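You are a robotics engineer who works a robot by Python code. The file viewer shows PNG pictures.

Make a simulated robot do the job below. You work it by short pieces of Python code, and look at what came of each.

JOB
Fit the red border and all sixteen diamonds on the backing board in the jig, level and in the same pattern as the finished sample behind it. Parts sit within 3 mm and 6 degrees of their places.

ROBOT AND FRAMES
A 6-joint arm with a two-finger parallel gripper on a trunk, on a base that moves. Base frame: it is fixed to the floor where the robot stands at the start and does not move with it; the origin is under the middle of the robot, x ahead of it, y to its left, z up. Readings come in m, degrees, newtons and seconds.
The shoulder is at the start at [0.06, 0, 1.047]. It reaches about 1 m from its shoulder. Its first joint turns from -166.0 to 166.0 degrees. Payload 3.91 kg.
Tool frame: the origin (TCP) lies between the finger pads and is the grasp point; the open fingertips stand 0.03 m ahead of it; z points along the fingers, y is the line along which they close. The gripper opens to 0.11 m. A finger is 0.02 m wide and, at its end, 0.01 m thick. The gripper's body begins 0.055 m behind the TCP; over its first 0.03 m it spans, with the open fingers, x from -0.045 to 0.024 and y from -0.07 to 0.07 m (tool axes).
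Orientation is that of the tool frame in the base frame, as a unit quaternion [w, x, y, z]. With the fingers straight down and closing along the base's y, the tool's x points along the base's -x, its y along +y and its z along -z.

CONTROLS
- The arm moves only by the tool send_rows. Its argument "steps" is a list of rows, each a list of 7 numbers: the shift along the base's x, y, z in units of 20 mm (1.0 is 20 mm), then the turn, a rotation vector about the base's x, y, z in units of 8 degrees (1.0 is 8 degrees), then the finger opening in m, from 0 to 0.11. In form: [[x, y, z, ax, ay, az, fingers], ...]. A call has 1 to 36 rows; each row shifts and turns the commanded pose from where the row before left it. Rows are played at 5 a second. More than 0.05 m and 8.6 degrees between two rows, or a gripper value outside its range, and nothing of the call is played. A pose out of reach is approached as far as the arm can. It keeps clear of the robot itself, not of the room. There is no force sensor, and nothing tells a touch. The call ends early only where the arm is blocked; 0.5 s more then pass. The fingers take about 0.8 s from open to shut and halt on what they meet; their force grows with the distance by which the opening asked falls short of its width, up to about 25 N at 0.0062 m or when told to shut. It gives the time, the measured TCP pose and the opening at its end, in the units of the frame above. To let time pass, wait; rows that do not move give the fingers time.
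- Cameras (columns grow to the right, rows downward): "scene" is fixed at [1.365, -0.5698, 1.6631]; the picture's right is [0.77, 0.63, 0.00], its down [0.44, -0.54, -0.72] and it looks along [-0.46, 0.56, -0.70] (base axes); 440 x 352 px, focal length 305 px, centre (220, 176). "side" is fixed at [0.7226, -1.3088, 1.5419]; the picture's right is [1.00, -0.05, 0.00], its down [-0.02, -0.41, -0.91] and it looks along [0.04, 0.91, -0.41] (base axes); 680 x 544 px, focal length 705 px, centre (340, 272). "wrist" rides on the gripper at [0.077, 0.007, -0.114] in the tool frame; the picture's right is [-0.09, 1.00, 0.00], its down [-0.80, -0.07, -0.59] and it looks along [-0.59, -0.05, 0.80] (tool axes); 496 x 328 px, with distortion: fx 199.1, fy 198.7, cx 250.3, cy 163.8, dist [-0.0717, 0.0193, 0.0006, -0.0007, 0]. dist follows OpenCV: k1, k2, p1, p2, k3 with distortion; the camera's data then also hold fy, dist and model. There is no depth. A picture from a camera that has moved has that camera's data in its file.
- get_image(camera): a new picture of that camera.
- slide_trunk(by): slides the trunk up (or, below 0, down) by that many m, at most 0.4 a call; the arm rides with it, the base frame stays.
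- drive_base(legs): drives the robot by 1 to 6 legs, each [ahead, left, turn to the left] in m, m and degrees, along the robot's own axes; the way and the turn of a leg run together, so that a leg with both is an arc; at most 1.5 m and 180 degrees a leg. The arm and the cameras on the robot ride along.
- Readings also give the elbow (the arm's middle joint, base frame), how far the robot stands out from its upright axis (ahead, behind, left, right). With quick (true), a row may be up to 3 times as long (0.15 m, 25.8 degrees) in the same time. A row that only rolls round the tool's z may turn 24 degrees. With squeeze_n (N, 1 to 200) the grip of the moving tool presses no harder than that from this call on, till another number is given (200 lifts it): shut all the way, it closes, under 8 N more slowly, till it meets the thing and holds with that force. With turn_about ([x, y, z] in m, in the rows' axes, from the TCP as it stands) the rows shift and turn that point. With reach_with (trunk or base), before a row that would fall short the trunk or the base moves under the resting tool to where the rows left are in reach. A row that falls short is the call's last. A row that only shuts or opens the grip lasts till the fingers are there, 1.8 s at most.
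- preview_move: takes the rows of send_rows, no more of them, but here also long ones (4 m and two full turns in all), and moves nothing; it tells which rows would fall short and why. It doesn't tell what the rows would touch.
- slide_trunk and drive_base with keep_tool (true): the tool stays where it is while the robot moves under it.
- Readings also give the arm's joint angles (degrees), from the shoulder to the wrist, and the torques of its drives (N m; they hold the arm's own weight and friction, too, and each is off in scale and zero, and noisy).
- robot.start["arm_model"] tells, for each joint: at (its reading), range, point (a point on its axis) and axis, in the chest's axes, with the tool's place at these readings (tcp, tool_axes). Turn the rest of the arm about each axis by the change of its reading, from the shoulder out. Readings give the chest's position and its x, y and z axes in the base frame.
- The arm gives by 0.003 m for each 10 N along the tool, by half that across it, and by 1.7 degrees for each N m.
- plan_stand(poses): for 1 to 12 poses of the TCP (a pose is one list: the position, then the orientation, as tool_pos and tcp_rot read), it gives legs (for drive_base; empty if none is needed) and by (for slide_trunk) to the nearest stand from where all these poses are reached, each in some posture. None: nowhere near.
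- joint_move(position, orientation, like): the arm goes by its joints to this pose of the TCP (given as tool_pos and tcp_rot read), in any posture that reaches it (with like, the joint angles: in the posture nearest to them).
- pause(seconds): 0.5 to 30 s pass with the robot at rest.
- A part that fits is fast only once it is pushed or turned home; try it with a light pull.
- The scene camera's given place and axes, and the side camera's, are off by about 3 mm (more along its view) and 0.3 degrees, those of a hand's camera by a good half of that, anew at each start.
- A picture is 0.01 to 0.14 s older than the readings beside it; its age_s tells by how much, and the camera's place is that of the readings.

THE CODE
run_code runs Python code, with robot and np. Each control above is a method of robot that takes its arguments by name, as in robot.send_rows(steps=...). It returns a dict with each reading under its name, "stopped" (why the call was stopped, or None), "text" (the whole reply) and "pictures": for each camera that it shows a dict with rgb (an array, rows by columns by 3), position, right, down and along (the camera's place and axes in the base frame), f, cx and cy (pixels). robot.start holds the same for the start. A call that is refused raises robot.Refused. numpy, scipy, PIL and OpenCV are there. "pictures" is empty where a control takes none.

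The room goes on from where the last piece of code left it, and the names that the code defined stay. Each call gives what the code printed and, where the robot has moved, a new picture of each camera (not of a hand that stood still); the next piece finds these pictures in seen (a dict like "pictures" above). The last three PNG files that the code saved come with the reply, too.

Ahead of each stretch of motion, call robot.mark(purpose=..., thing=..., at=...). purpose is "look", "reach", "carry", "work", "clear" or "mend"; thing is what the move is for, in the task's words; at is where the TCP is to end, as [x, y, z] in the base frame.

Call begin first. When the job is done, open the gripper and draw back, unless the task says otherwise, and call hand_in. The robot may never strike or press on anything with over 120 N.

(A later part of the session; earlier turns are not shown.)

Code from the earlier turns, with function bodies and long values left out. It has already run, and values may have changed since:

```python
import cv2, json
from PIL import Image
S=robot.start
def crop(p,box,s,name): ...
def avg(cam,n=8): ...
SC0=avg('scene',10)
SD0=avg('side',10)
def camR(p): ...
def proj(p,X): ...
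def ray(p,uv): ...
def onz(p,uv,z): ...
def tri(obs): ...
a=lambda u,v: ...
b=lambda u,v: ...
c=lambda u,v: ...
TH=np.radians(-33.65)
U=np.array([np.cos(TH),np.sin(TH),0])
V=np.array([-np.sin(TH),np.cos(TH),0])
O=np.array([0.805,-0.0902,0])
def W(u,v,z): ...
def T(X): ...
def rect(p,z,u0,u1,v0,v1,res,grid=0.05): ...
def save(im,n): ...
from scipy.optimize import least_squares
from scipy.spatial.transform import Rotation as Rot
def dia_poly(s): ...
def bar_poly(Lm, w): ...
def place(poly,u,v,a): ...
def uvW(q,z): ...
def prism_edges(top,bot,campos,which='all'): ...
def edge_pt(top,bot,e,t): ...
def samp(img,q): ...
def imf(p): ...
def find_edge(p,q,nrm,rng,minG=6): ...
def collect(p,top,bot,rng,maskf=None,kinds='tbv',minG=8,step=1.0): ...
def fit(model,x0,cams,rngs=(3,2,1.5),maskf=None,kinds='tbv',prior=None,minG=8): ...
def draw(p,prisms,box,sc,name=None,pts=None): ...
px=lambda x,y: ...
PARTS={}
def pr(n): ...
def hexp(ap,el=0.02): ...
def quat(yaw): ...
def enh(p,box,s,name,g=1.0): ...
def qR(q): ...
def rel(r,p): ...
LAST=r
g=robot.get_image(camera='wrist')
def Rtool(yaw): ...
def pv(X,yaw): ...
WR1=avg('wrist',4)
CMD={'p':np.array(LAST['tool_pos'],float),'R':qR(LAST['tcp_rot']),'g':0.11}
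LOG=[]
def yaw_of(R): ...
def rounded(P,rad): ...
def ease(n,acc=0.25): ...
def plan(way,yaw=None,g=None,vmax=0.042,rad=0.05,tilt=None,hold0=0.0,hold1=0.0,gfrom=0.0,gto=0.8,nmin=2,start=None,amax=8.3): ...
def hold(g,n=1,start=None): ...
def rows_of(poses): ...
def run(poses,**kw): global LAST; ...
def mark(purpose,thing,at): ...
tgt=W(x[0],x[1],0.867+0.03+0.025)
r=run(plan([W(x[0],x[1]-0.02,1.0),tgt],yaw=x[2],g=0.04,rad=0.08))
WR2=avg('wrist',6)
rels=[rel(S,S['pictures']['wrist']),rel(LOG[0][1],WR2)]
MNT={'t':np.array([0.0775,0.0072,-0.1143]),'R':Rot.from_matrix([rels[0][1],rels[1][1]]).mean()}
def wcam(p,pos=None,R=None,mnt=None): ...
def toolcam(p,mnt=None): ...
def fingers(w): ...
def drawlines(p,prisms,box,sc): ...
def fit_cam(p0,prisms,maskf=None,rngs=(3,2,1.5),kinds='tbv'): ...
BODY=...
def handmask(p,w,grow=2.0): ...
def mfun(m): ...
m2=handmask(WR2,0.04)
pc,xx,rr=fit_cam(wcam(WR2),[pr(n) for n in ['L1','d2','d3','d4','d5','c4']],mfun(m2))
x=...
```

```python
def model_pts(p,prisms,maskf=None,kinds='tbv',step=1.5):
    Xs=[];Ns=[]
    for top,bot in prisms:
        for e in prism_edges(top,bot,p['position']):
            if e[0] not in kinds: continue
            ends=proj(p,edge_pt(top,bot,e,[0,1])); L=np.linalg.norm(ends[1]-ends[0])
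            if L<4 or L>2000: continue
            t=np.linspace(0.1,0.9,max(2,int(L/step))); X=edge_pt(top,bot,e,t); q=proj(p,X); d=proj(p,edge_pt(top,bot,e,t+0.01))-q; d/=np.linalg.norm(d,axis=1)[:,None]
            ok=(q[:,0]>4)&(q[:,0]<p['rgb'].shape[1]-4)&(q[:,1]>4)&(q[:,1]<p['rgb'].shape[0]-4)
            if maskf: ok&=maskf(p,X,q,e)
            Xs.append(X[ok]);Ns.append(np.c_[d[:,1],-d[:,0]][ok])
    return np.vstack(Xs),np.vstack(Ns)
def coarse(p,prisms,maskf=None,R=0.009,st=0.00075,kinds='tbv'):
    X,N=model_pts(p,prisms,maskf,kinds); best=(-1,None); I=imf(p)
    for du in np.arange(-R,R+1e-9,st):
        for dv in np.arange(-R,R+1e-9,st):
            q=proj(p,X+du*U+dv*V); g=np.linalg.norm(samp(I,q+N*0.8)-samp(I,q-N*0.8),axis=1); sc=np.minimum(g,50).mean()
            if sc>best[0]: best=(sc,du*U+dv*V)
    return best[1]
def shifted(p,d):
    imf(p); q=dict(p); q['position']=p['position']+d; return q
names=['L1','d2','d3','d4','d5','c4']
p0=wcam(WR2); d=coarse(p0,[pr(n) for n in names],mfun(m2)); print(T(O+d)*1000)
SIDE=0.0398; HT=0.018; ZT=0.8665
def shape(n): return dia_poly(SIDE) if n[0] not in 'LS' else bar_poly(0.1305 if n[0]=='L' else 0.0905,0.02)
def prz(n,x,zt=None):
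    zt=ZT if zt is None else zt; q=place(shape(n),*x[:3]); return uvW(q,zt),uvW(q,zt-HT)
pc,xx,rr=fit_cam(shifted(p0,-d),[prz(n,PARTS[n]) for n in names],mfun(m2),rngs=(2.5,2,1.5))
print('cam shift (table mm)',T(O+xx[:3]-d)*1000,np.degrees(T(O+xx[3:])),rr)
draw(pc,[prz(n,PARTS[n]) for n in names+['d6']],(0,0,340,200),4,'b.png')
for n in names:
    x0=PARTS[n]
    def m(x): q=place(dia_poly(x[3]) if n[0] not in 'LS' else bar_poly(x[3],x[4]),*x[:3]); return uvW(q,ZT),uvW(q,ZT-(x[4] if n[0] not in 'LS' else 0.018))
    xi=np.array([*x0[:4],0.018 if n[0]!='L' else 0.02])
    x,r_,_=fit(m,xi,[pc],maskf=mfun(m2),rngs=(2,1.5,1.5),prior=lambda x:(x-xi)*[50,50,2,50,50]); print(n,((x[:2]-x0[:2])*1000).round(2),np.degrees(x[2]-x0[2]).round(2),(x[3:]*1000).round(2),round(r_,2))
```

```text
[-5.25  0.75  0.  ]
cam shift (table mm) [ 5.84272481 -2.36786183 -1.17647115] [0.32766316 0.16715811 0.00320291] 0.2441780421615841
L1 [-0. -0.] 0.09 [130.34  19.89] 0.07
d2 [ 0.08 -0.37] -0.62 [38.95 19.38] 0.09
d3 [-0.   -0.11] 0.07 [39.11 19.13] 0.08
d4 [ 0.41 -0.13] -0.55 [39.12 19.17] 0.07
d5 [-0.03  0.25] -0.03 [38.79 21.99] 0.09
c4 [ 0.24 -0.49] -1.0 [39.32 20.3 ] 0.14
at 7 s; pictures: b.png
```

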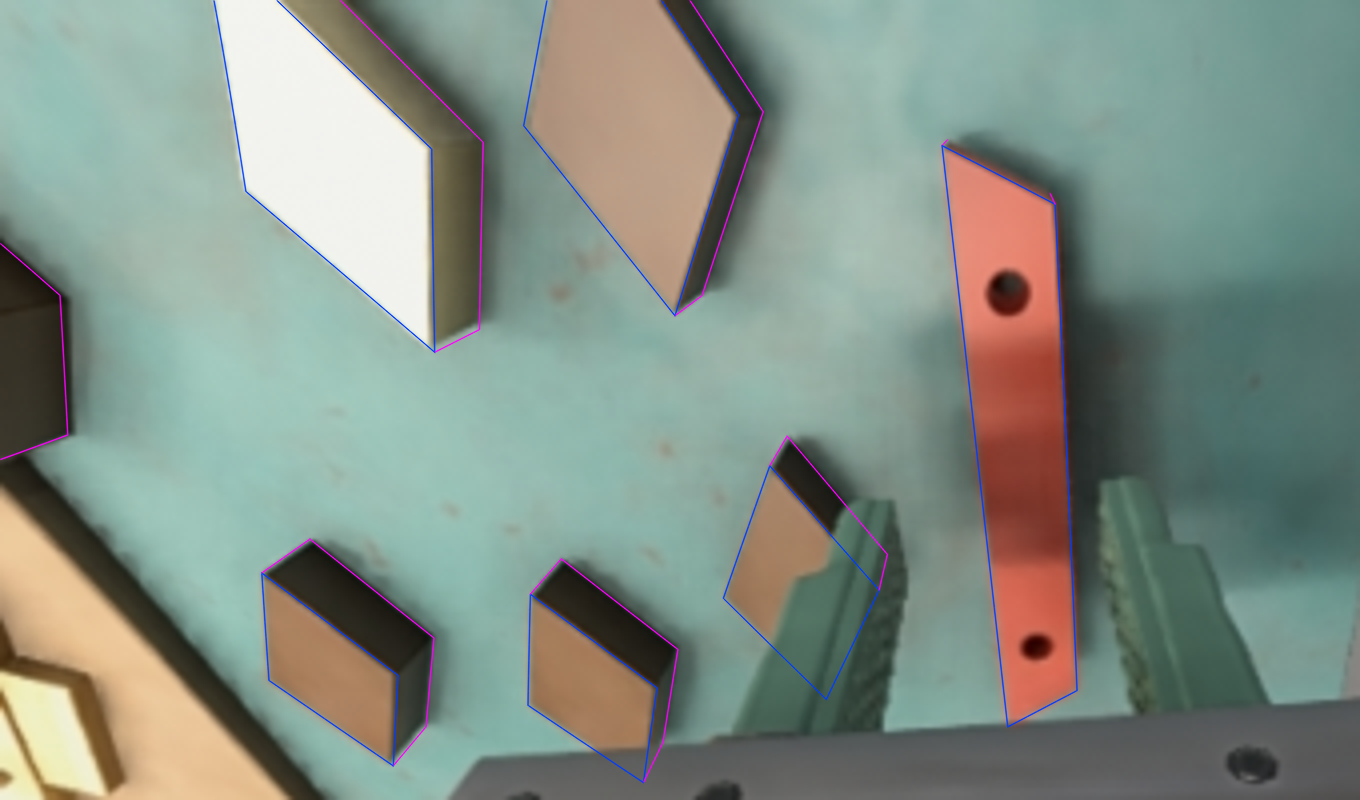

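```python
SIDE=0.0391
MNT['t']=np.array([0.0767,0.0072,-0.1149])
def tool_from_cam(p):
    R=Rot.from_matrix(camR(p)).inv()*MNT['R']; return p['position']-R.apply(MNT['t']),R
pc,xx,rr=fit_cam(pc,[prz(n,PARTS[n]) for n in names],mfun(m2),rngs=(1.5,1.5),kinds='t')
tp,tR=tool_from_cam(pc); off=tp-CMD['p']; print('vision - cmd',T(O+off)*1000,np.degrees(T(O+(tR*CMD['R'].inv()).as_rotvec())),rr)
x=PARTS['L1']; dy=yaw_of(tR)-CMD['yaw']
g=W(x[0],x[1],ZT-0.012+0.03)-off; yg=x[2]-dy
mark('reach','red border bar',g)
run(plan([g+[0,0,0.02],g],yaw=yg,g=0.032,vmax=0.02,rad=0.015,hold1=0.015)+[dict(p=g,yaw=yg,R=Rtool(yg),g=0.0)])
G1=avg('wrist',4); G1st=dict(CMD)
BOARD=np.array([-0.001,0.0006,np.radians(-0.18)]); ZB=0.8675
def bpos(u,v): return place(np.array([[u,v]]),*BOARD)[0]
tb=bpos(0,0.0795); hov=W(tb[0],tb[1],0.936)-off*[1,1,0]
mark('carry','red border bar',hov)
run(plan([g+[0,0,0.075],hov+[0,0,0.03],hov],yaw=np.pi+BOARD[2],hold0=0.04,hold1=0.02))
H1=avg('wrist',6); crop(H1,(0,0,496,200),3,'a.png'); crop(G1,(130,0,380,200),5,'b.png')
```

```text
vision - cmd [ 5.62614239 -2.65539094 -1.10237316] [0.50472357 0.35795325 0.07278302] 0.15059742964188425
t 8.7 rows 3 cmd [-412.8    9.3  885.6] yaw 88.5 err [1.  0.7 1.8] [-0.05 -0.15  0.07] grip 0.019 stopped None
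   ["joints allow a turn about the tool's z of: [110.0, -230.0]"]
t 12.6 rows 15 cmd [ -6.4  82.8 936. ] yaw 179.8 err [-0.5  3.5  1.8] [-0.19  0.18  0.11] grip 0.019 stopped None
   ["joints allow a turn about the tool's z of: [250.0, -90.0]"]
at 13 s; pictures: scene, wrist, side, a.png, b.png
```

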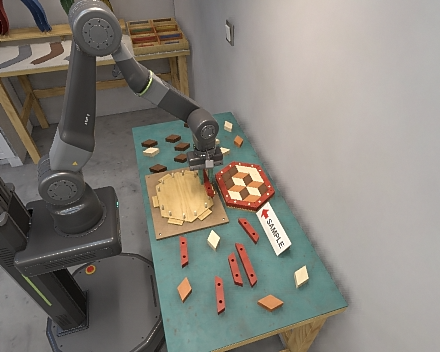

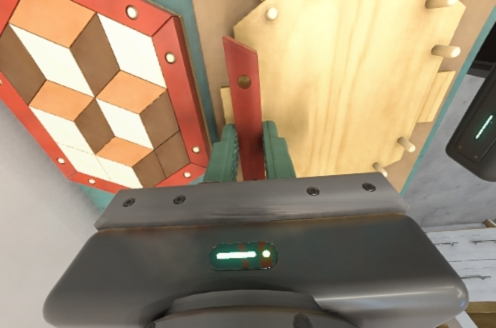

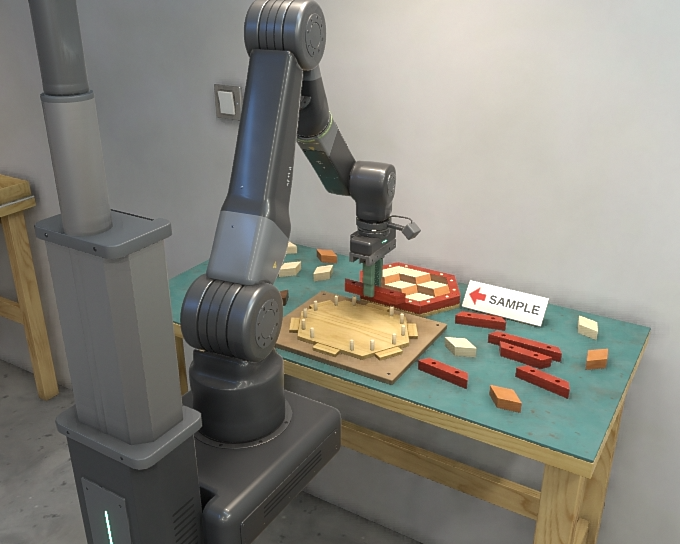

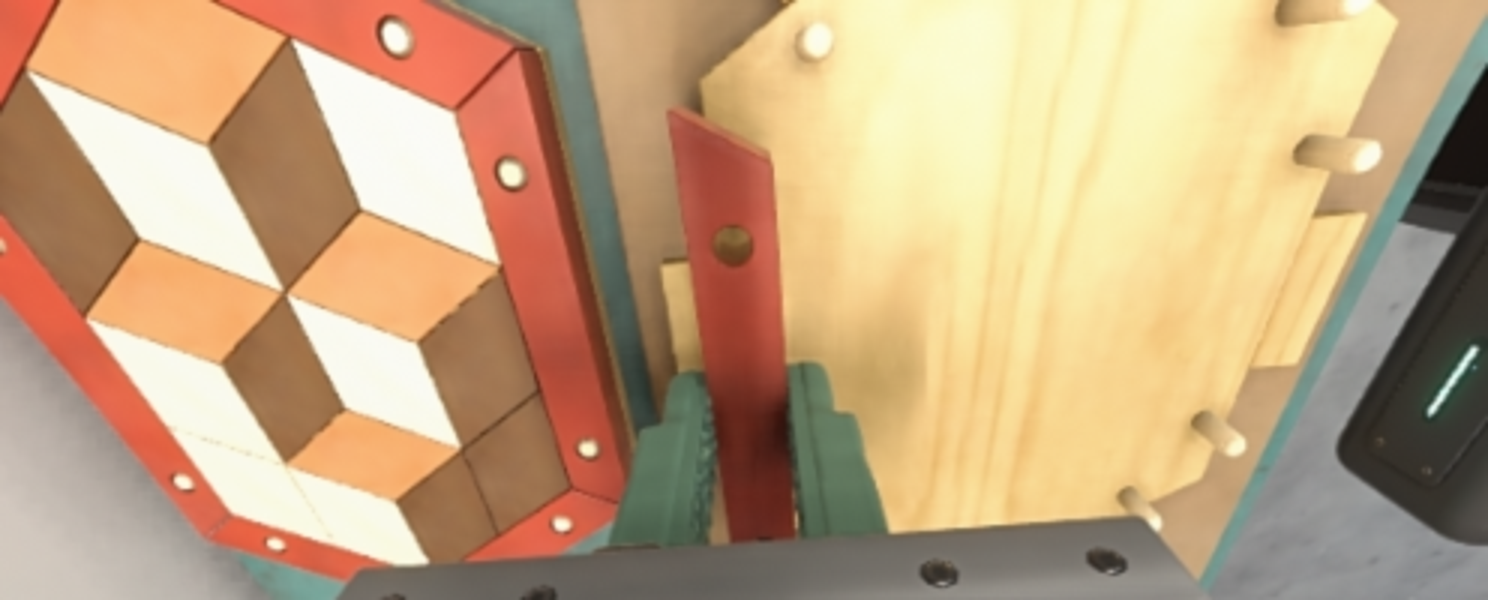

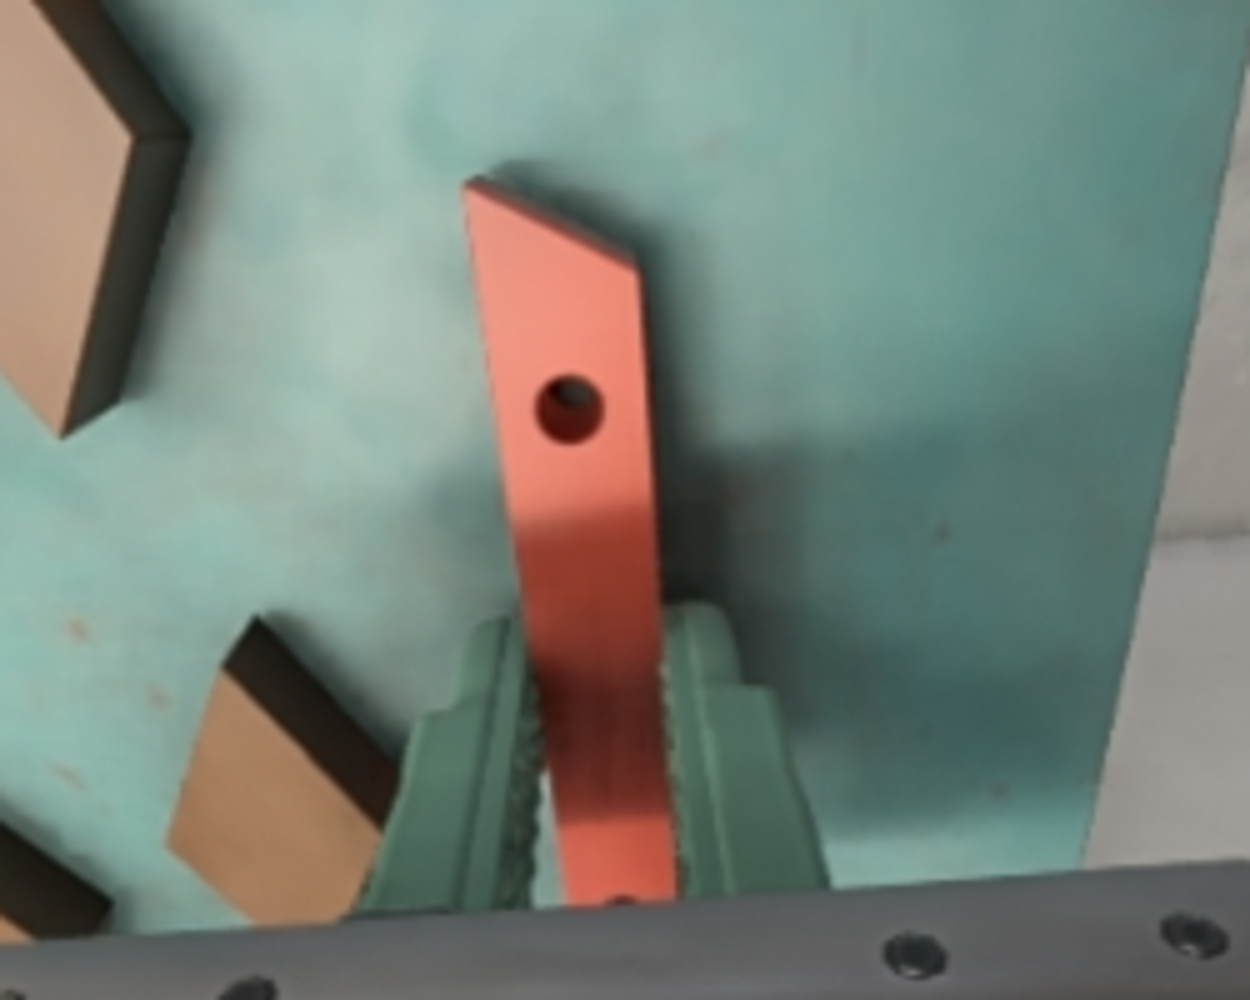

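```python
from scipy.spatial import cKDTree
def circ(r,n=16): a_=np.arange(n)*2*np.pi/n; return np.c_[np.cos(a_),np.sin(a_)]*r*(2/(1+np.cos(np.pi/n)))
def PR(q,zt,zb,kinds='tbv',occ=True,name='',w=1.0): return dict(top=uvW(q,zt),bot=uvW(q,zb),kinds=kinds,occ=occ,name=name,w=w)
def verts(prs): return np.vstack([np.vstack([p['top'],p['bot']]) for p in prs])
def occluded(C,X,pr_,m):
    top,bot=pr_['top'],pr_['bot']; up=top[0]-bot[0]; up=up/np.linalg.norm(up)
    N=np.cross(np.roll(top,-1,0)-top,up); N/=np.linalg.norm(N,axis=1)[:,None]
    N=np.vstack([N,up,-up]); P=np.vstack([top,top[0],bot[0]]); d=(N*P).sum(1)+m
    D=X-C; den=D@N.T; num=d-N@C
    with np.errstate(divide='ignore',invalid='ignore'): t=num/den
    t0=np.where(den<0,t,-1e9).max(1); t1=np.where(den>0,t,1e9).min(1)
    return (t0<t1)&(t0<1-0.0015/np.linalg.norm(D,axis=1))&(t1>0)
def samples(p,prs,mask=None,step=1.2,clean=2.5):
    Vx=verts(prs); C=p['position']; IA=[];IB=[];TT=[];ID=[];USE=[];EID=[]; o=0; ne=0
    Q=proj(p,Vx); dep=(Vx-C)@camR(p)[2]; dist=np.linalg.norm(Vx-C,axis=1); good=dep/dist>0.45
    for k,pr_ in enumerate(prs):
        n=len(pr_['top']); rnd=n>8
        for e in prism_edges(pr_['top'],pr_['bot'],C):
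            if rnd and e[0] not in pr_['kinds']: continue
            ia,ib={'t':(e[1],e[2]),'b':(n+e[1],n+e[2]),'v':(e[1],n+e[1])}[e[0]]; ia+=o;ib+=o
            if not(good[ia] or good[ib]): continue
            L=min(np.linalg.norm(Q[ia]-Q[ib]),400)
            if rnd and e[0]!='v': t=np.array([0.5])
            elif L<4: continue
            else: m=min(0.3,1.8/L); t=np.linspace(m,1-m,max(2,int(L/step)))
            IA+=[ia]*len(t);IB+=[ib]*len(t);TT+=list(t);ID+=[k]*len(t);USE+=[e[0] in pr_['kinds']]*len(t); EID+=[(-k-1 if rnd and e[0]!='v' else ne)]*len(t); ne+=1
        o+=2*n
    IA,IB,TT,ID,USE,EID=map(np.array,(IA,IB,TT,ID,USE,EID))
    X=Vx[IA]*(1-TT[:,None])+Vx[IB]*TT[:,None]; q=proj(p,X); H,Wd=p['rgb'].shape[:2]
    ok=(q[:,0]>4)&(q[:,0]<Wd-4)&(q[:,1]>4)&(q[:,1]<H-4)&((X-C)@camR(p)[2]/np.linalg.norm(X-C,axis=1)>0.45)
    if mask is not None:
        qi=np.clip(np.nan_to_num(q),0,[Wd-1,H-1]).astype(int); ok&=mask[qi[:,1],qi[:,0]]==0
    IA,IB,TT,ID,USE,EID,X,q=[v[ok] for v in (IA,IB,TT,ID,USE,EID,X,q)]; ok=np.ones(len(X),bool)
    for k,pr_ in enumerate(prs):
        if pr_['occ']: ok&=~(occluded(C,X,pr_,0.0)&(ID!=k))
    IA,IB,TT,ID,USE,EID,X,q=[v[ok] for v in (IA,IB,TT,ID,USE,EID,X,q)]
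    d=proj(p,X+0.01*(Vx[IB]-Vx[IA]))-q; d/=np.linalg.norm(d,axis=1)[:,None]; nrm=np.c_[d[:,1],-d[:,0]]
    if clean and len(q):
        pairs=cKDTree(q).query_pairs(clean,output_type='ndarray')
        bad=pairs[(EID[pairs[:,0]]!=EID[pairs[:,1]])]
        USE=USE.copy(); USE[bad.ravel()]=False
    wt=np.array([pr_['w'] for pr_ in prs])[ID]
    return {k:v[USE] for k,v in dict(ia=IA,ib=IB,t=TT,id=ID,X=X,q=q,n=nrm,wt=wt).items()}
def movecam(p0,x,pivot=None):
    q=dict(p0); Rm=Rot.from_rotvec(x[3:]).as_matrix(); pivot=p0['position'] if pivot is None else pivot
    q['position']=pivot+Rm@(p0['position']-pivot)+x[:3]; q['right'],q['down'],q['along']=camR(p0)@Rm.T; q['sm']=imf(p0); return q
def bundle(model,x0,xsig,cams,csig,masks,rngs=(2.5,1.8,1.5),clean=2.5,minG=8,w0=0.35):
    """model(x,k) -> prisms seen by camera k; csig[k]=None fixed or (pos sigma, rot sigma deg)"""
    x0=np.array(x0,float); nx=len(x0); xsig=np.array(xsig,float); free=[k for k in range(len(cams)) if csig[k] is not None]
    sig=np.r_[xsig,np.concatenate([np.r_[np.ones(3)*csig[k][0],np.radians(np.ones(3)*csig[k][1])] for k in free]) if free else []]
    y=np.zeros(len(sig))
    def unpack(y):
        v=y*sig; cs=list(cams)
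        for i,k in enumerate(free): cs[k]=movecam(cams[k],v[nx+6*i:nx+6*i+6])
        return x0+v[:nx],cs
    for rng in rngs:
        x,cs=unpack(y); obs=[]
        for k,p in enumerate(cs):
            s=samples(p,model(x,k),masks[k],clean=clean); off,g,ok=find_edge(p,s['q'],s['n'],rng,minG)
            s['qo']=s['q']+s['n']*off[:,None]; s['w']=np.minimum(g/35,1)*s['wt']; obs.append({a_:v[ok] for a_,v in s.items()})
        def res(y):
            x,cs=unpack(y); r=[]
            for k,(p,s) in enumerate(zip(cs,obs)):
                Vx=verts(model(x,k)); X=Vx[s['ia']]*(1-s['t'][:,None])+Vx[s['ib']]*s['t'][:,None]; r.append(((proj(p,X)-s['qo'])*s['n']).sum(1))
            return np.concatenate(r)
        w=np.concatenate([s['w'] for s in obs])
        for it in range(2):
            r0=res(y); J=np.stack([(res(y+1e-3*np.eye(len(y))[i])-r0)/1e-3 for i in range(len(y))],1); dy=np.zeros(len(y))
            for j in range(12):
                r=r0+J@dy; fs=max(0.3,rng*0.5**(j/2)) if it==0 else 0.3; ww=(w/(w0*2))**2/(1+(r/fs)**2)
                A=J.T@(J*ww[:,None])+np.eye(len(y)); dy=np.linalg.solve(A,-J.T@(ww*r0)-y)
            y=y+dy
    x,cs=unpack(y); r=res(y); o=0
    for s in obs: s['r']=r[o:o+len(s['w'])]; o+=len(s['w'])
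    return dict(x=x,cams=cs,obs=obs,sd=(np.sqrt(np.diag(np.linalg.inv(A)))*sig),rms=[round(float(np.median(np.abs(s['r']))),3) if len(s['r']) else None for s in obs])
def coarse2(p,prs,mask,R=0.008,st=0.00075,ids=None):
    s=samples(p,prs,mask,step=2.5); X,N=s['X'],s['n']
    if ids is not None: k=np.isin(s['id'],ids); X,N=X[k],N[k]
    best=(-1,None); I=imf(p)
    for du in np.arange(-R,R+1e-9,st):
        for dv in np.arange(-R,R+1e-9,st):
            q=proj(p,X+du*U+dv*V); g=np.linalg.norm(samp(I,q+N*0.8)-samp(I,q-N*0.8),axis=1); sc=np.minimum(g,50).mean()
            if sc>best[0]: best=(sc,du*U+dv*V)
    return best[1]
def show(p,prs,mask,box,sc,name=None,obs=None):
    im=np.array(Image.fromarray(p['rgb']).crop(box).resize(((box[2]-box[0])*sc,(box[3]-box[1])*sc),Image.BICUBIC))
    s=samples(p,[dict(q,kinds=q['kinds'] if len(q['top'])>8 else 'tbv') for q in prs],mask,step=1.5,clean=0)
    for q in (s['q']-box[:2])*sc-0.5: cv2.circle(im,tuple(np.round(q*16).astype(int).tolist()),14,(0,40,255),-1,cv2.LINE_AA,4)
    if name: save(im,name)
    return im
# sides of the hexagon: outward normal (deg), long?
SIDES={'N':90,'S':-90,'NE':30,'NW':150,'SW':210,'SE':-30}
def side_pose(k,ap,el=0.02):
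    n=np.radians(SIDES[k]); cu=0 if k in('N','S') else (el if 'E' in k else -el)
    return np.array([cu+ap*np.cos(n),ap*np.sin(n),n+np.pi/2])
def compose(A,B): return np.r_[place(np.array([B[:2]]),*A[:3])[0],A[2]+B[2]]
def peg_xy(ap,hs):
    return np.vstack([place(np.array([[-h,0],[h,0]]),*side_pose(k,ap)) for k in SIDES for h in [hs+(0.02 if k in('N','S') else 0)]])
RECT=np.array([[1,1],[-1,1],[-1,-1],[1,-1.]])
# bu,bv,ba, zb, ap_board, peg ap, half spacing, peg r, zjig, jig hx, hy, su,sv,sa, zs, s ap, hole r, peg h
GEO=np.array([-0.001,0.0006,np.radians(-0.18),0.8675,0.0893,0.0794,0.024,0.0036,0.8585,0.1495,0.120,0.0108,0.2233,np.radians(-0.3),0.8752,0.0895,0.0044,0.019])
def static(G,pegs=True):
    B=G[:3]; out=[PR(place(hexp(G[4]),*B),G[3],G[8],name='board'),PR(place(RECT*[G[9],G[10]],*B),G[8],0.8485,kinds='t',name='jig',w=0.6),
       PR(place(hexp(G[15]),*G[11:14]),G[14],G[14]-0.018,kinds='t',name='sample')]
    for k in SIDES: out.append(PR(place(RECT*[0.025,0.009],*compose(B,side_pose(k,G[4]+0.0095))),G[8]+0.006,G[8],kinds='',name='cleat'))
    for q in place(peg_xy(G[5],G[6]),*B): out.append(PR(circ(G[7])+q,G[3]+G[17],G[3],kinds='bv' if pegs else '',name='peg'))
    for q in place(peg_xy(G[5],G[6]),*G[11:14]): out.append(PR(circ(G[16])+q,G[14],G[14]-0.001,kinds='',occ=False,name='shole'))
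    return out
def bar_prs(n,x,zt,hs=0.024,hr=0.0044,tilt=None):
    h=hs+(0.02 if n[0]=='L' else 0)
    return [PR(place(shape(n),*x[:3]),zt,zt-HT,name=n)]+[PR(circ(hr)+q,zt,zt-0.001,kinds='t',occ=False,name=n+'h') for q in place(np.array([[-h,0],[h,0]]),*x[:3])]
mH=handmask(H1,0.019)
p0=wcam(H1); hb=bar_prs('L1',[*T(CMD['p'])[:2],CMD['yaw']],CMD['p'][2]-0.018)
def prmask(p,prs,m,grow=3):
    mm=np.zeros_like(m)
    for q in prs: cv2.fillConvexPoly(mm,cv2.convexHull(np.round(proj(p,np.vstack([q['top'],q['bot']]))-0.5).astype(np.int32)),1)
    return m|cv2.dilate(mm,np.ones((2*grow+1,2*grow+1),np.uint8))
mH2=prmask(p0,hb,mH)
d=coarse2(p0,static(GEO),mH2); print(T(O+d)*1000)
gs=[.002,.002,.01,.002,.001,.001,.001,.001,.002,.002,.002,.003,.003,.01,.002,.001,1e-6,1e-6]
B=bundle(lambda x,k:static(x),GEO,gs,[shifted(p0,-d),SC0,SD0],[(0.003,0.7),None,(0.002,0.1)],[mH2,None,None])
print((B['x']*1000).round(2),B['rms']); print((B['sd'][:18]*1000).round(2))
tp,tR=tool_from_cam(B['cams'][0]); print('vision - cmd',T(O+tp-CMD['p'])*1000,np.degrees(T(O+(tR*CMD['R'].inv()).as_rotvec())))
show(B['cams'][0],static(B['x']),mH2,(0,0,250,200),6,'a.png');show(B['cams'][0],static(B['x']),mH2,(230,0,480,200),6,'b.png');show(B['cams'][2],static(B['x']),None,(255,280,450,385),8,'c.png');
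```

```text
[-2.   -1.25  0.  ]
[-4.0000e-01  6.2000e-01 -5.8500e+00  8.6752e+02  8.9270e+01  7.9480e+01
  2.4000e+01  3.9000e+00  8.5800e+02  1.4982e+02  1.1964e+02  1.1570e+01
  2.2313e+02 -4.2300e+00  8.7472e+02  8.9720e+01  4.4000e+00  1.9000e+01] [0.074, 0.141, 0.125]
[0.82 0.32 1.68 0.83 0.18 0.22 0.11 0.09 0.84 0.36 0.23 0.87 0.49 2.22
 0.88 0.21 0.   0.  ]
vision - cmd [2.70094222 1.41651628 0.79041152] [-0.46919945 -0.08024202  0.07376074]
at 13 s; pictures: a.png, b.png, c.png
```

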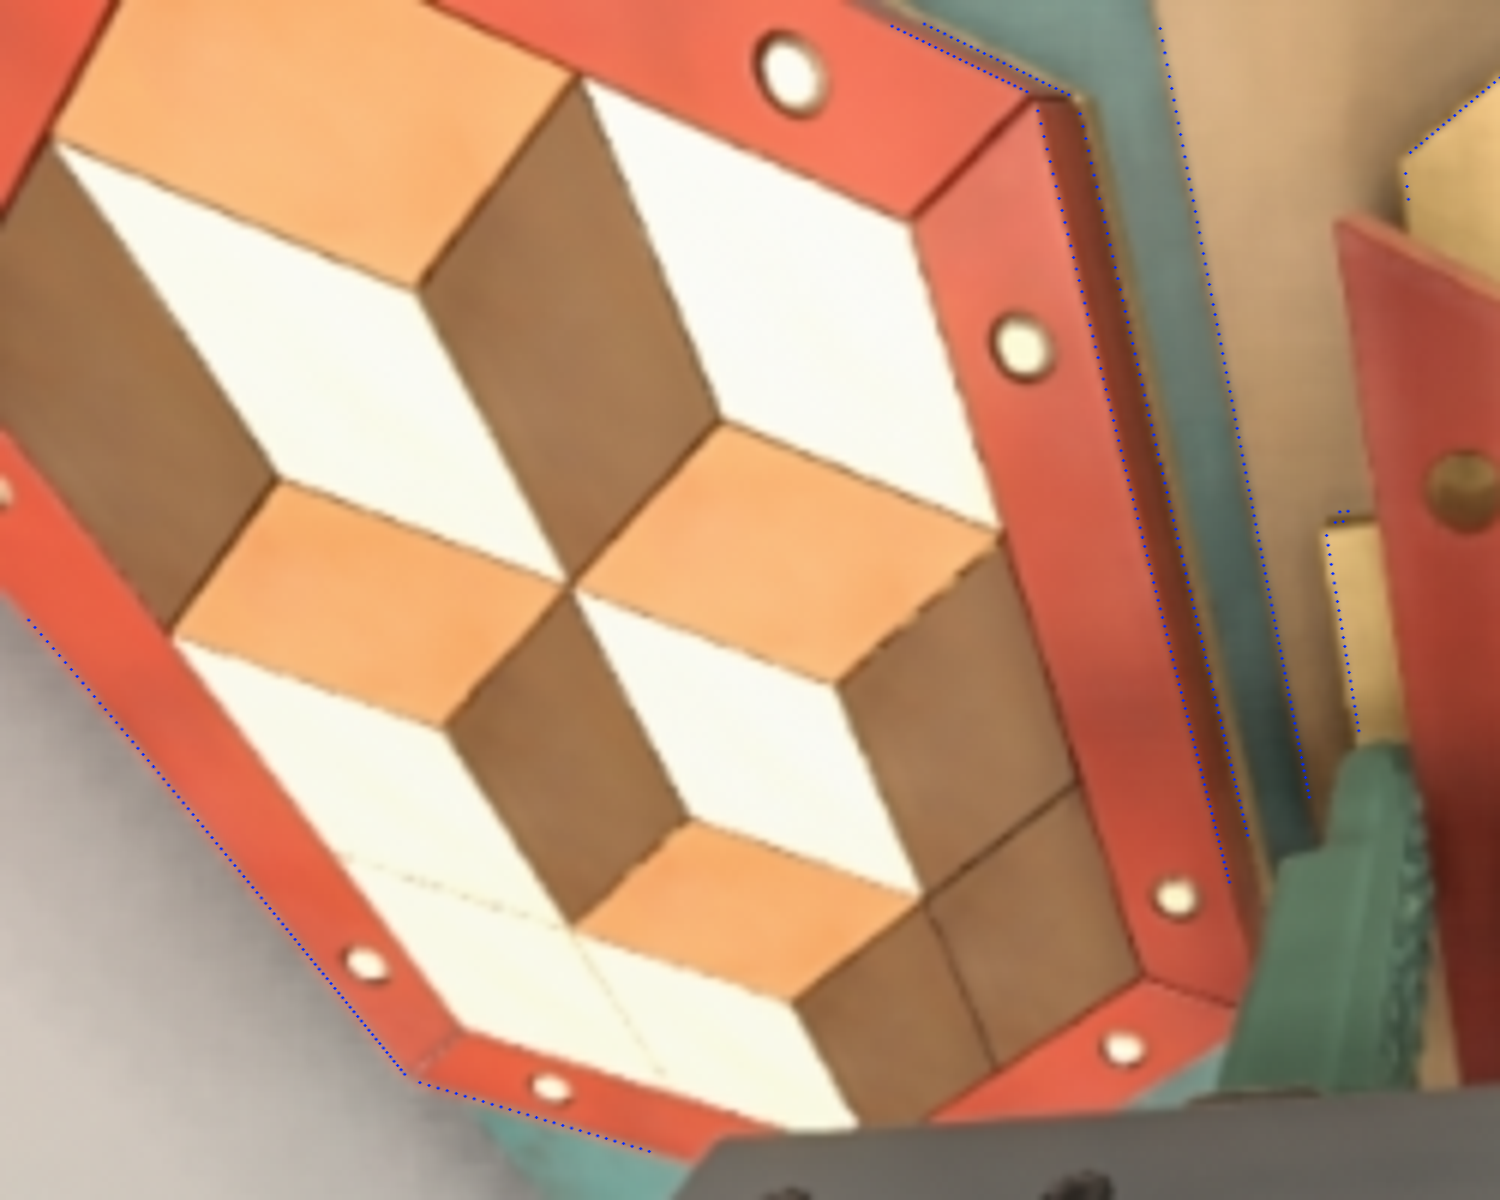

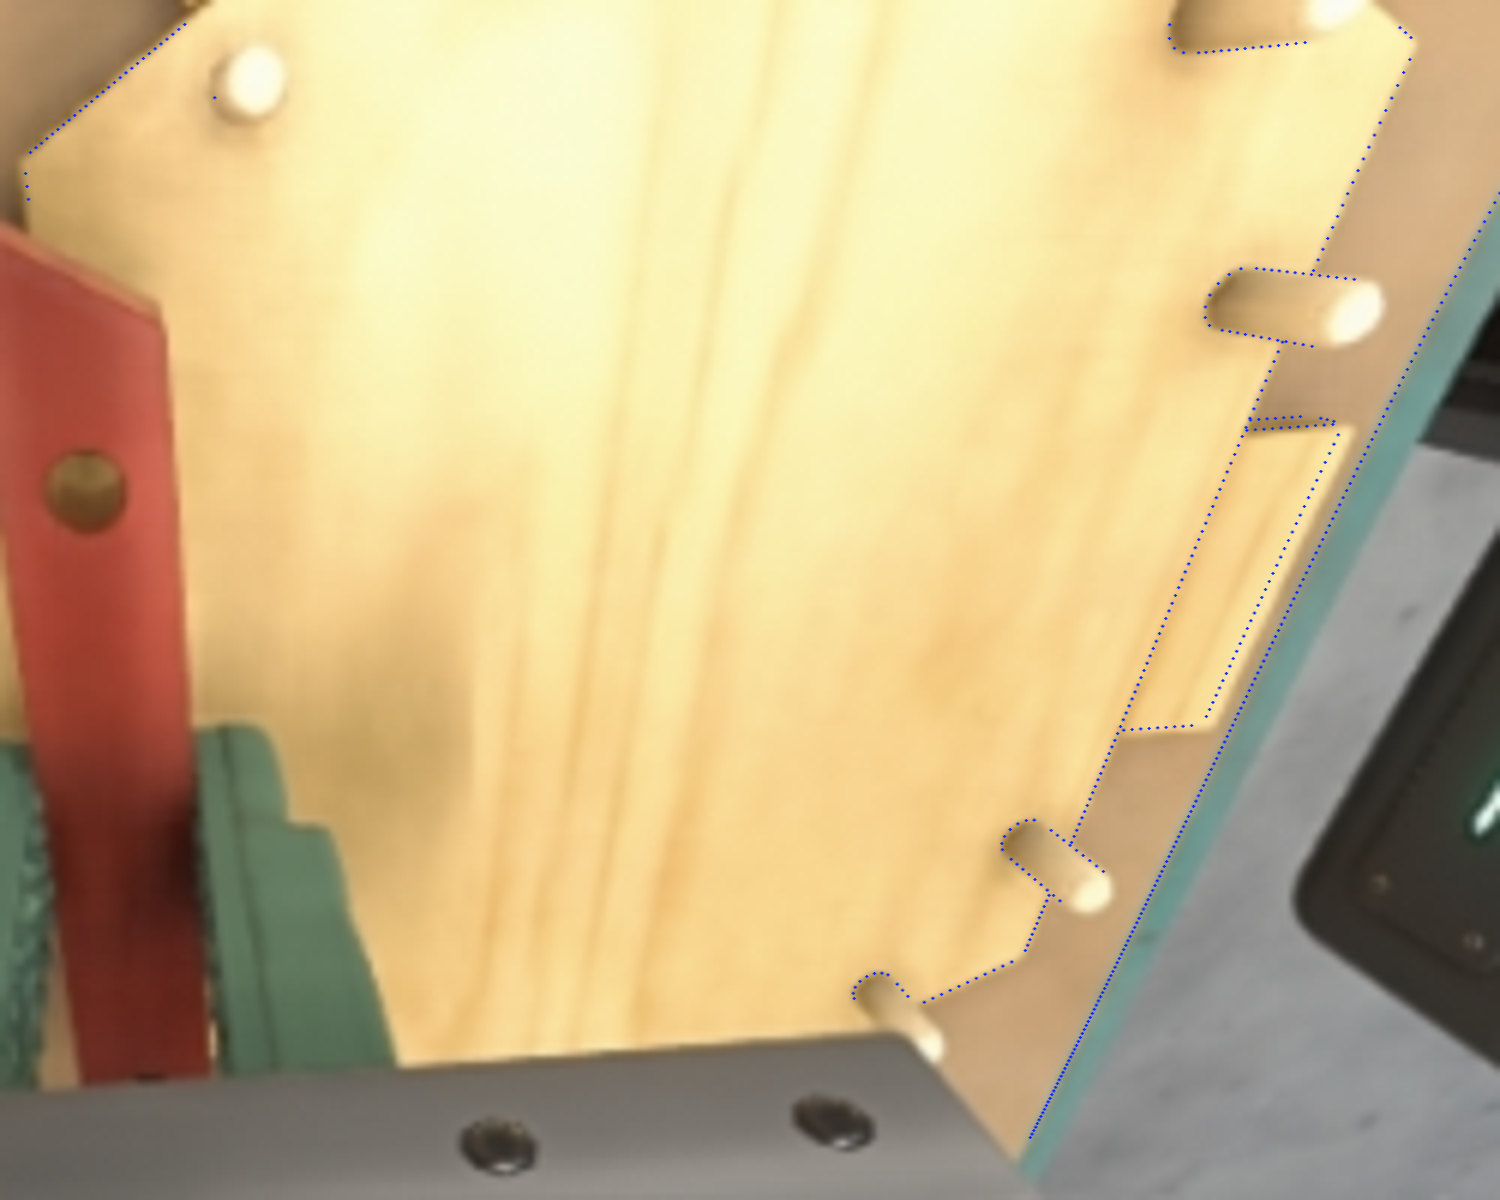

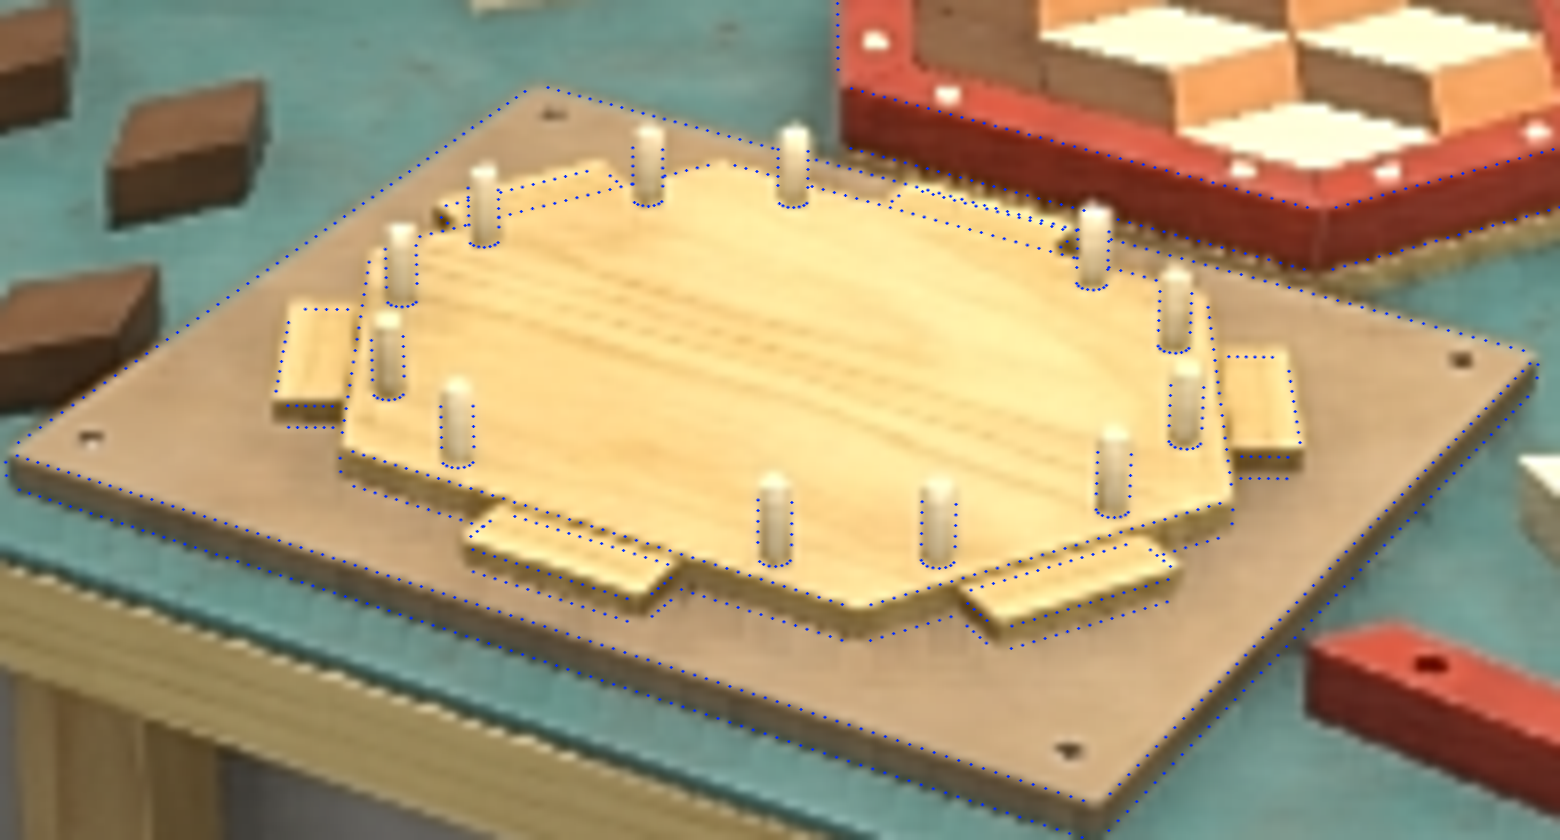

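```python
GEO=np.r_[B['x'],0.0065,0.0995,0.010,0.025]; GEO[8]=0.8595
def static(G,pegs=True):
    B=G[:3]; out=[PR(place(hexp(G[4]),*B),G[3],G[8],name='board'),PR(place(RECT*[G[9],G[10]],*B),G[8],0.8485,kinds='t',name='jig',w=0.6),
       PR(place(hexp(G[15]),*G[11:14]),G[14],G[14]-0.018,kinds='t',name='sample')]
    for k in SIDES: out.append(PR(place(RECT*[G[21],G[20]],*compose(B,side_pose(k,G[19]))),G[8]+G[18],G[8],kinds='tb',name='cleat',w=0.6))
    for q in place(peg_xy(G[5],G[6]),*B): out.append(PR(circ(G[7])+q,G[3]+G[17],G[3],kinds='bv' if pegs else '',name='peg'))
    return out
gs=[.002,.002,.01,.002,.001,.001,.001,.001,.002,.002,.002,.003,.003,.01,.002,.001,1e-6,1e-6,.002,.002,.002,.002]
B=bundle(lambda x,k:static(x),GEO,gs,[B['cams'][0],SC0,SD0],[(0.003,0.7),None,(0.002,0.1)],[mH2,None,None],clean=2.0)
print((B['x']*1000).round(2),B['rms']); GEO=B['x'].copy(); SDc=B['cams'][2]; pH=B['cams'][0]
tp,tR=tool_from_cam(pH); print('vision - cmd',T(O+tp-CMD['p'])*1000,np.degrees(T(O+(tR*CMD['R'].inv()).as_rotvec())))
def like(p,ref): q=dict(p); q.update({k:ref[k] for k in('position','right','down','along')}); return q
def hand_prs(tp,tR,w):
    out=[]
    def box(x0,x1,y0,y1,z0,z1):
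        q=np.array([[x0,y1],[x1,y1],[x1,y0],[x0,y0]]) 
        return dict(top=tp+tR.apply(np.c_[q,np.full(4,z0)]),bot=tp+tR.apply(np.c_[q,np.full(4,z1)]),kinds='',occ=True,name='hand',w=1)
    for y0,y1 in ((w/2,w/2+0.013),(-w/2-0.013,-w/2)): out.append(box(-0.013,0.013,y0,y1,0,0.033))
    for y0,y1 in ((w/2,w/2+0.018),(-w/2-0.018,-w/2)): out.append(box(-0.015,0.015,y0,y1,-0.06,0.008))
    out.append(box(-0.05,0.035,-0.08,0.08,-0.25,-0.05))
    return out
sdH=like(avg('side',6),SDc); scH=avg('scene',6)
x0=[*T(tp)[:2],yaw_of(tR),tp[2]-0.018,0.0044,0.024]
hp=hand_prs(tp,tR,0.02)
for cams,ms in (([pH],[mH]),([pH,sdH,scH],[mH,None,None])):
    F=bundle(lambda x,k:bar_prs('L1',x,x[3],x[5],x[4])+(hp if k else []),x0,[.002,.002,.02,.002,.001,.0003],cams,[None]*len(cams),ms)
    print((F['x']*1000).round(2),(F['sd']*1000).round(2),F['rms'])
print('target',compose(GEO[:3],side_pose('N',GEO[5]))*1000)
x=F['x']; show(pH,bar_prs('L1',x,x[3],x[5],x[4]),mH,(200,20,300,190),7,'a.png'); show(sdH,bar_prs('L1',x,x[3],x[5],x[4])+hp+static(GEO),None,(330,250,430,330),12,'b.png');
```

```text
[-1.8000e-01  5.8000e-01 -5.6500e+00  8.6776e+02  8.9290e+01  7.9510e+01
  2.4010e+01  3.9100e+00  8.5836e+02  1.4984e+02  1.1957e+02  1.1810e+01
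  2.2299e+02 -4.1100e+00  8.7495e+02  8.9670e+01  4.4000e+00  1.9000e+01
  8.1300e+00  9.8780e+01  9.2800e+00  2.4790e+01] [0.074, 0.13, 0.149]
vision - cmd [2.94309596 1.37071993 0.98861986] [-0.48393454 -0.07078833  0.0787428 ]
[-2.94000e+00  8.37900e+01  3.14239e+03  9.17630e+02  4.69000e+00
  2.39200e+01] [0.13 0.12 2.79 0.69 0.22 0.23] [0.122]
[-3.04000e+00  8.38400e+01  3.14196e+03  9.16540e+02  4.76000e+00
  2.38700e+01] [0.12 0.11 2.58 0.32 0.23 0.24] [0.142, 0.222, 0.377]
target [2.67845998e-01 8.00966424e+01 3.13594641e+03]
at 13 s; pictures: a.png, b.png
```

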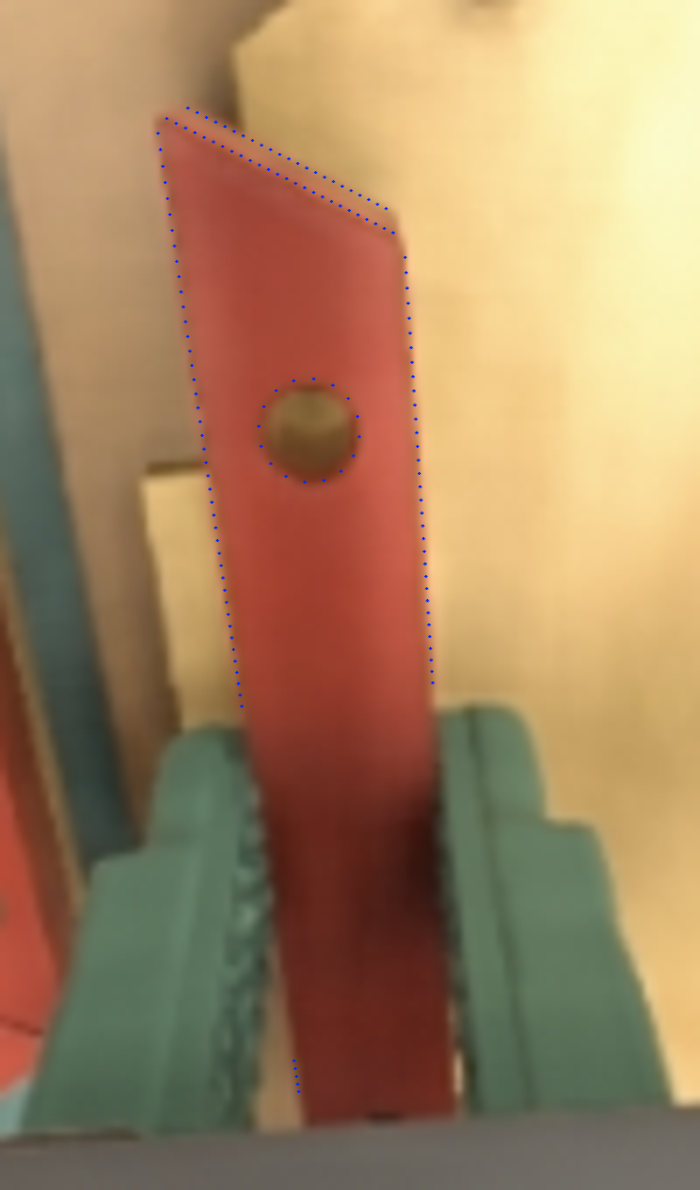

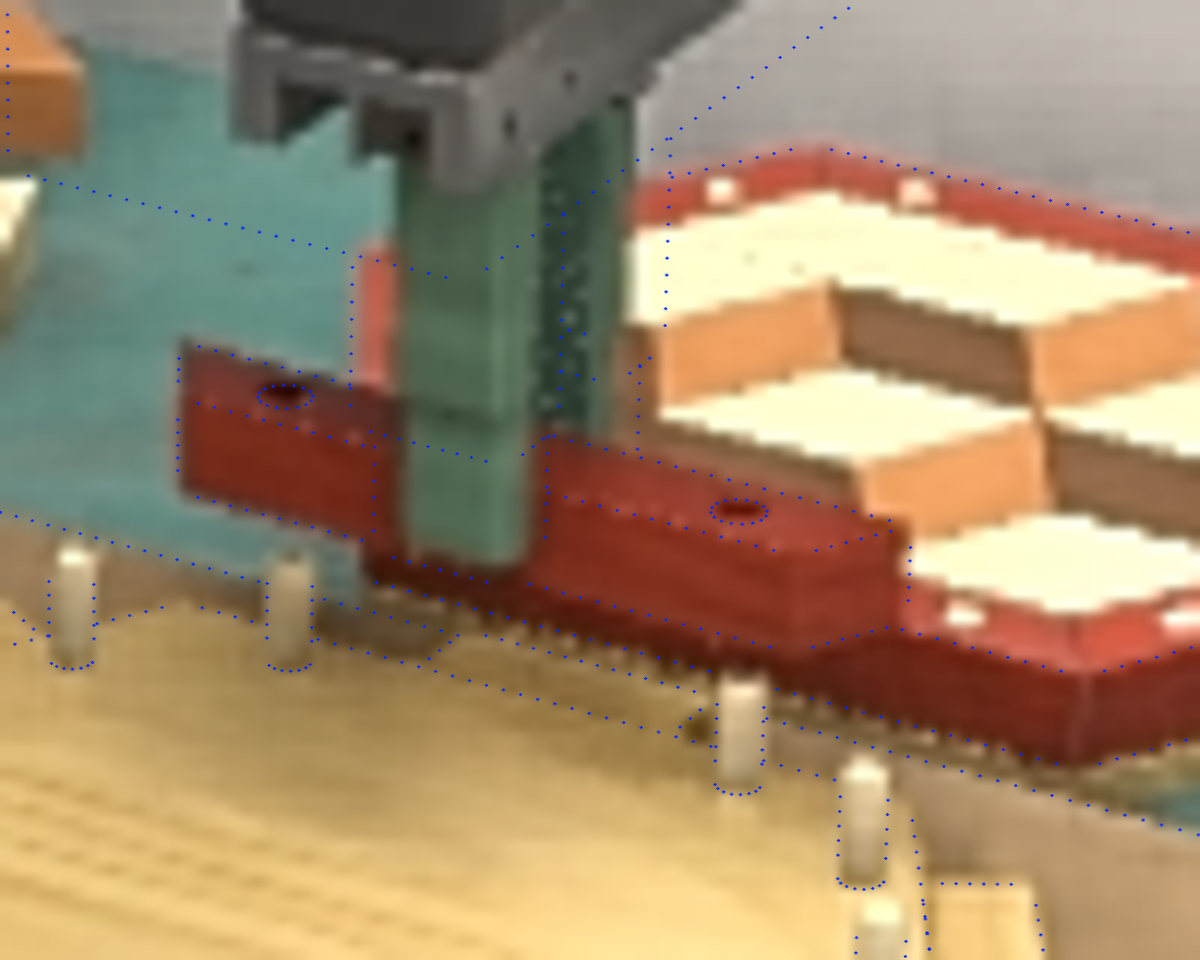

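```python
tg=compose(GEO[:3],side_pose('N',GEO[5])); x=F['x']
d=(tg[0]-x[0])*U+(tg[1]-x[1])*V; dyaw=(tg[2]-x[2]+np.pi)%(2*np.pi)-np.pi; dz=GEO[3]+HT-0.917-0.0005
p1=CMD['p']+d+[0,0,-0.004]; p2=CMD['p']+d+[0,0,dz]
mark('carry','red border bar',p2)
P=plan([p1],yaw=CMD['yaw']+dyaw,nmin=2); P+=plan([p2],vmax=0.008,start=P[-1])
run(P)
H2=avg('wrist',4); sd=like(avg('side',4),SDc)
def reg(p,mask,extra=(),guess=None,crs=False,sig=(0.002,0.5),pegs=True):
    p0=wcam(p) if guess is None else guess; prs=static(GEO,pegs)+list(extra)
    if crs: p0=shifted(p0,-coarse2(p0,prs,mask,R=0.006))
    R_=bundle(lambda x,k:prs,[0.],[1e-6],[p0],[sig],[mask]); return R_['cams'][0],R_
OFF=tp-LOG[-2][0]['p']
def vguess(p): return wcam(p,CMD['p']+OFF)
pH2,R_=reg(H2,mH2,guess=vguess(H2),crs=True); tp2,tR2=tool_from_cam(pH2); print('vision - cmd',T(O+tp2-CMD['p'])*1000,np.degrees(T(O+(tR2*CMD['R'].inv()).as_rotvec())),R_['rms'])
hp=hand_prs(tp2,tR2,0.02)
F=bundle(lambda x,k:bar_prs('L1',x,x[3],0.024,0.0047)+(hp if k else []),[*tg,GEO[3]+HT],[.002,.002,.02,.002],[pH2,sd],[None]*2,[mH,None]); x=F['x']; print((x-[*tg,GEO[3]+HT])*1000,F['rms'])
show(pH2,bar_prs('L1',x,x[3],0.024,0.0047)+static(GEO),mH,(150,0,400,190),5,'a.png'); crop(sd,(320,260,430,340),10,'b.png')
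```

```text
t 14.6 rows 8 cmd [ -3.1  79.  904.3] yaw 179.5 err [-0.2  1.9  1.8] [-0.08  0.14 -0.01] grip 0.019 stopped None
   ["joints allow a turn about the tool's z of: [250.0, -90.0]"]
vision - cmd [3.93508379 0.92714914 0.43805034] [-0.34634881  0.11475303 -0.0019726 ] [0.1]
[-0.70268333 -0.63199999 -5.45205017 -0.58029802] [0.148, 0.435]
at 15 s; pictures: scene, wrist, side, a.png, b.png
```

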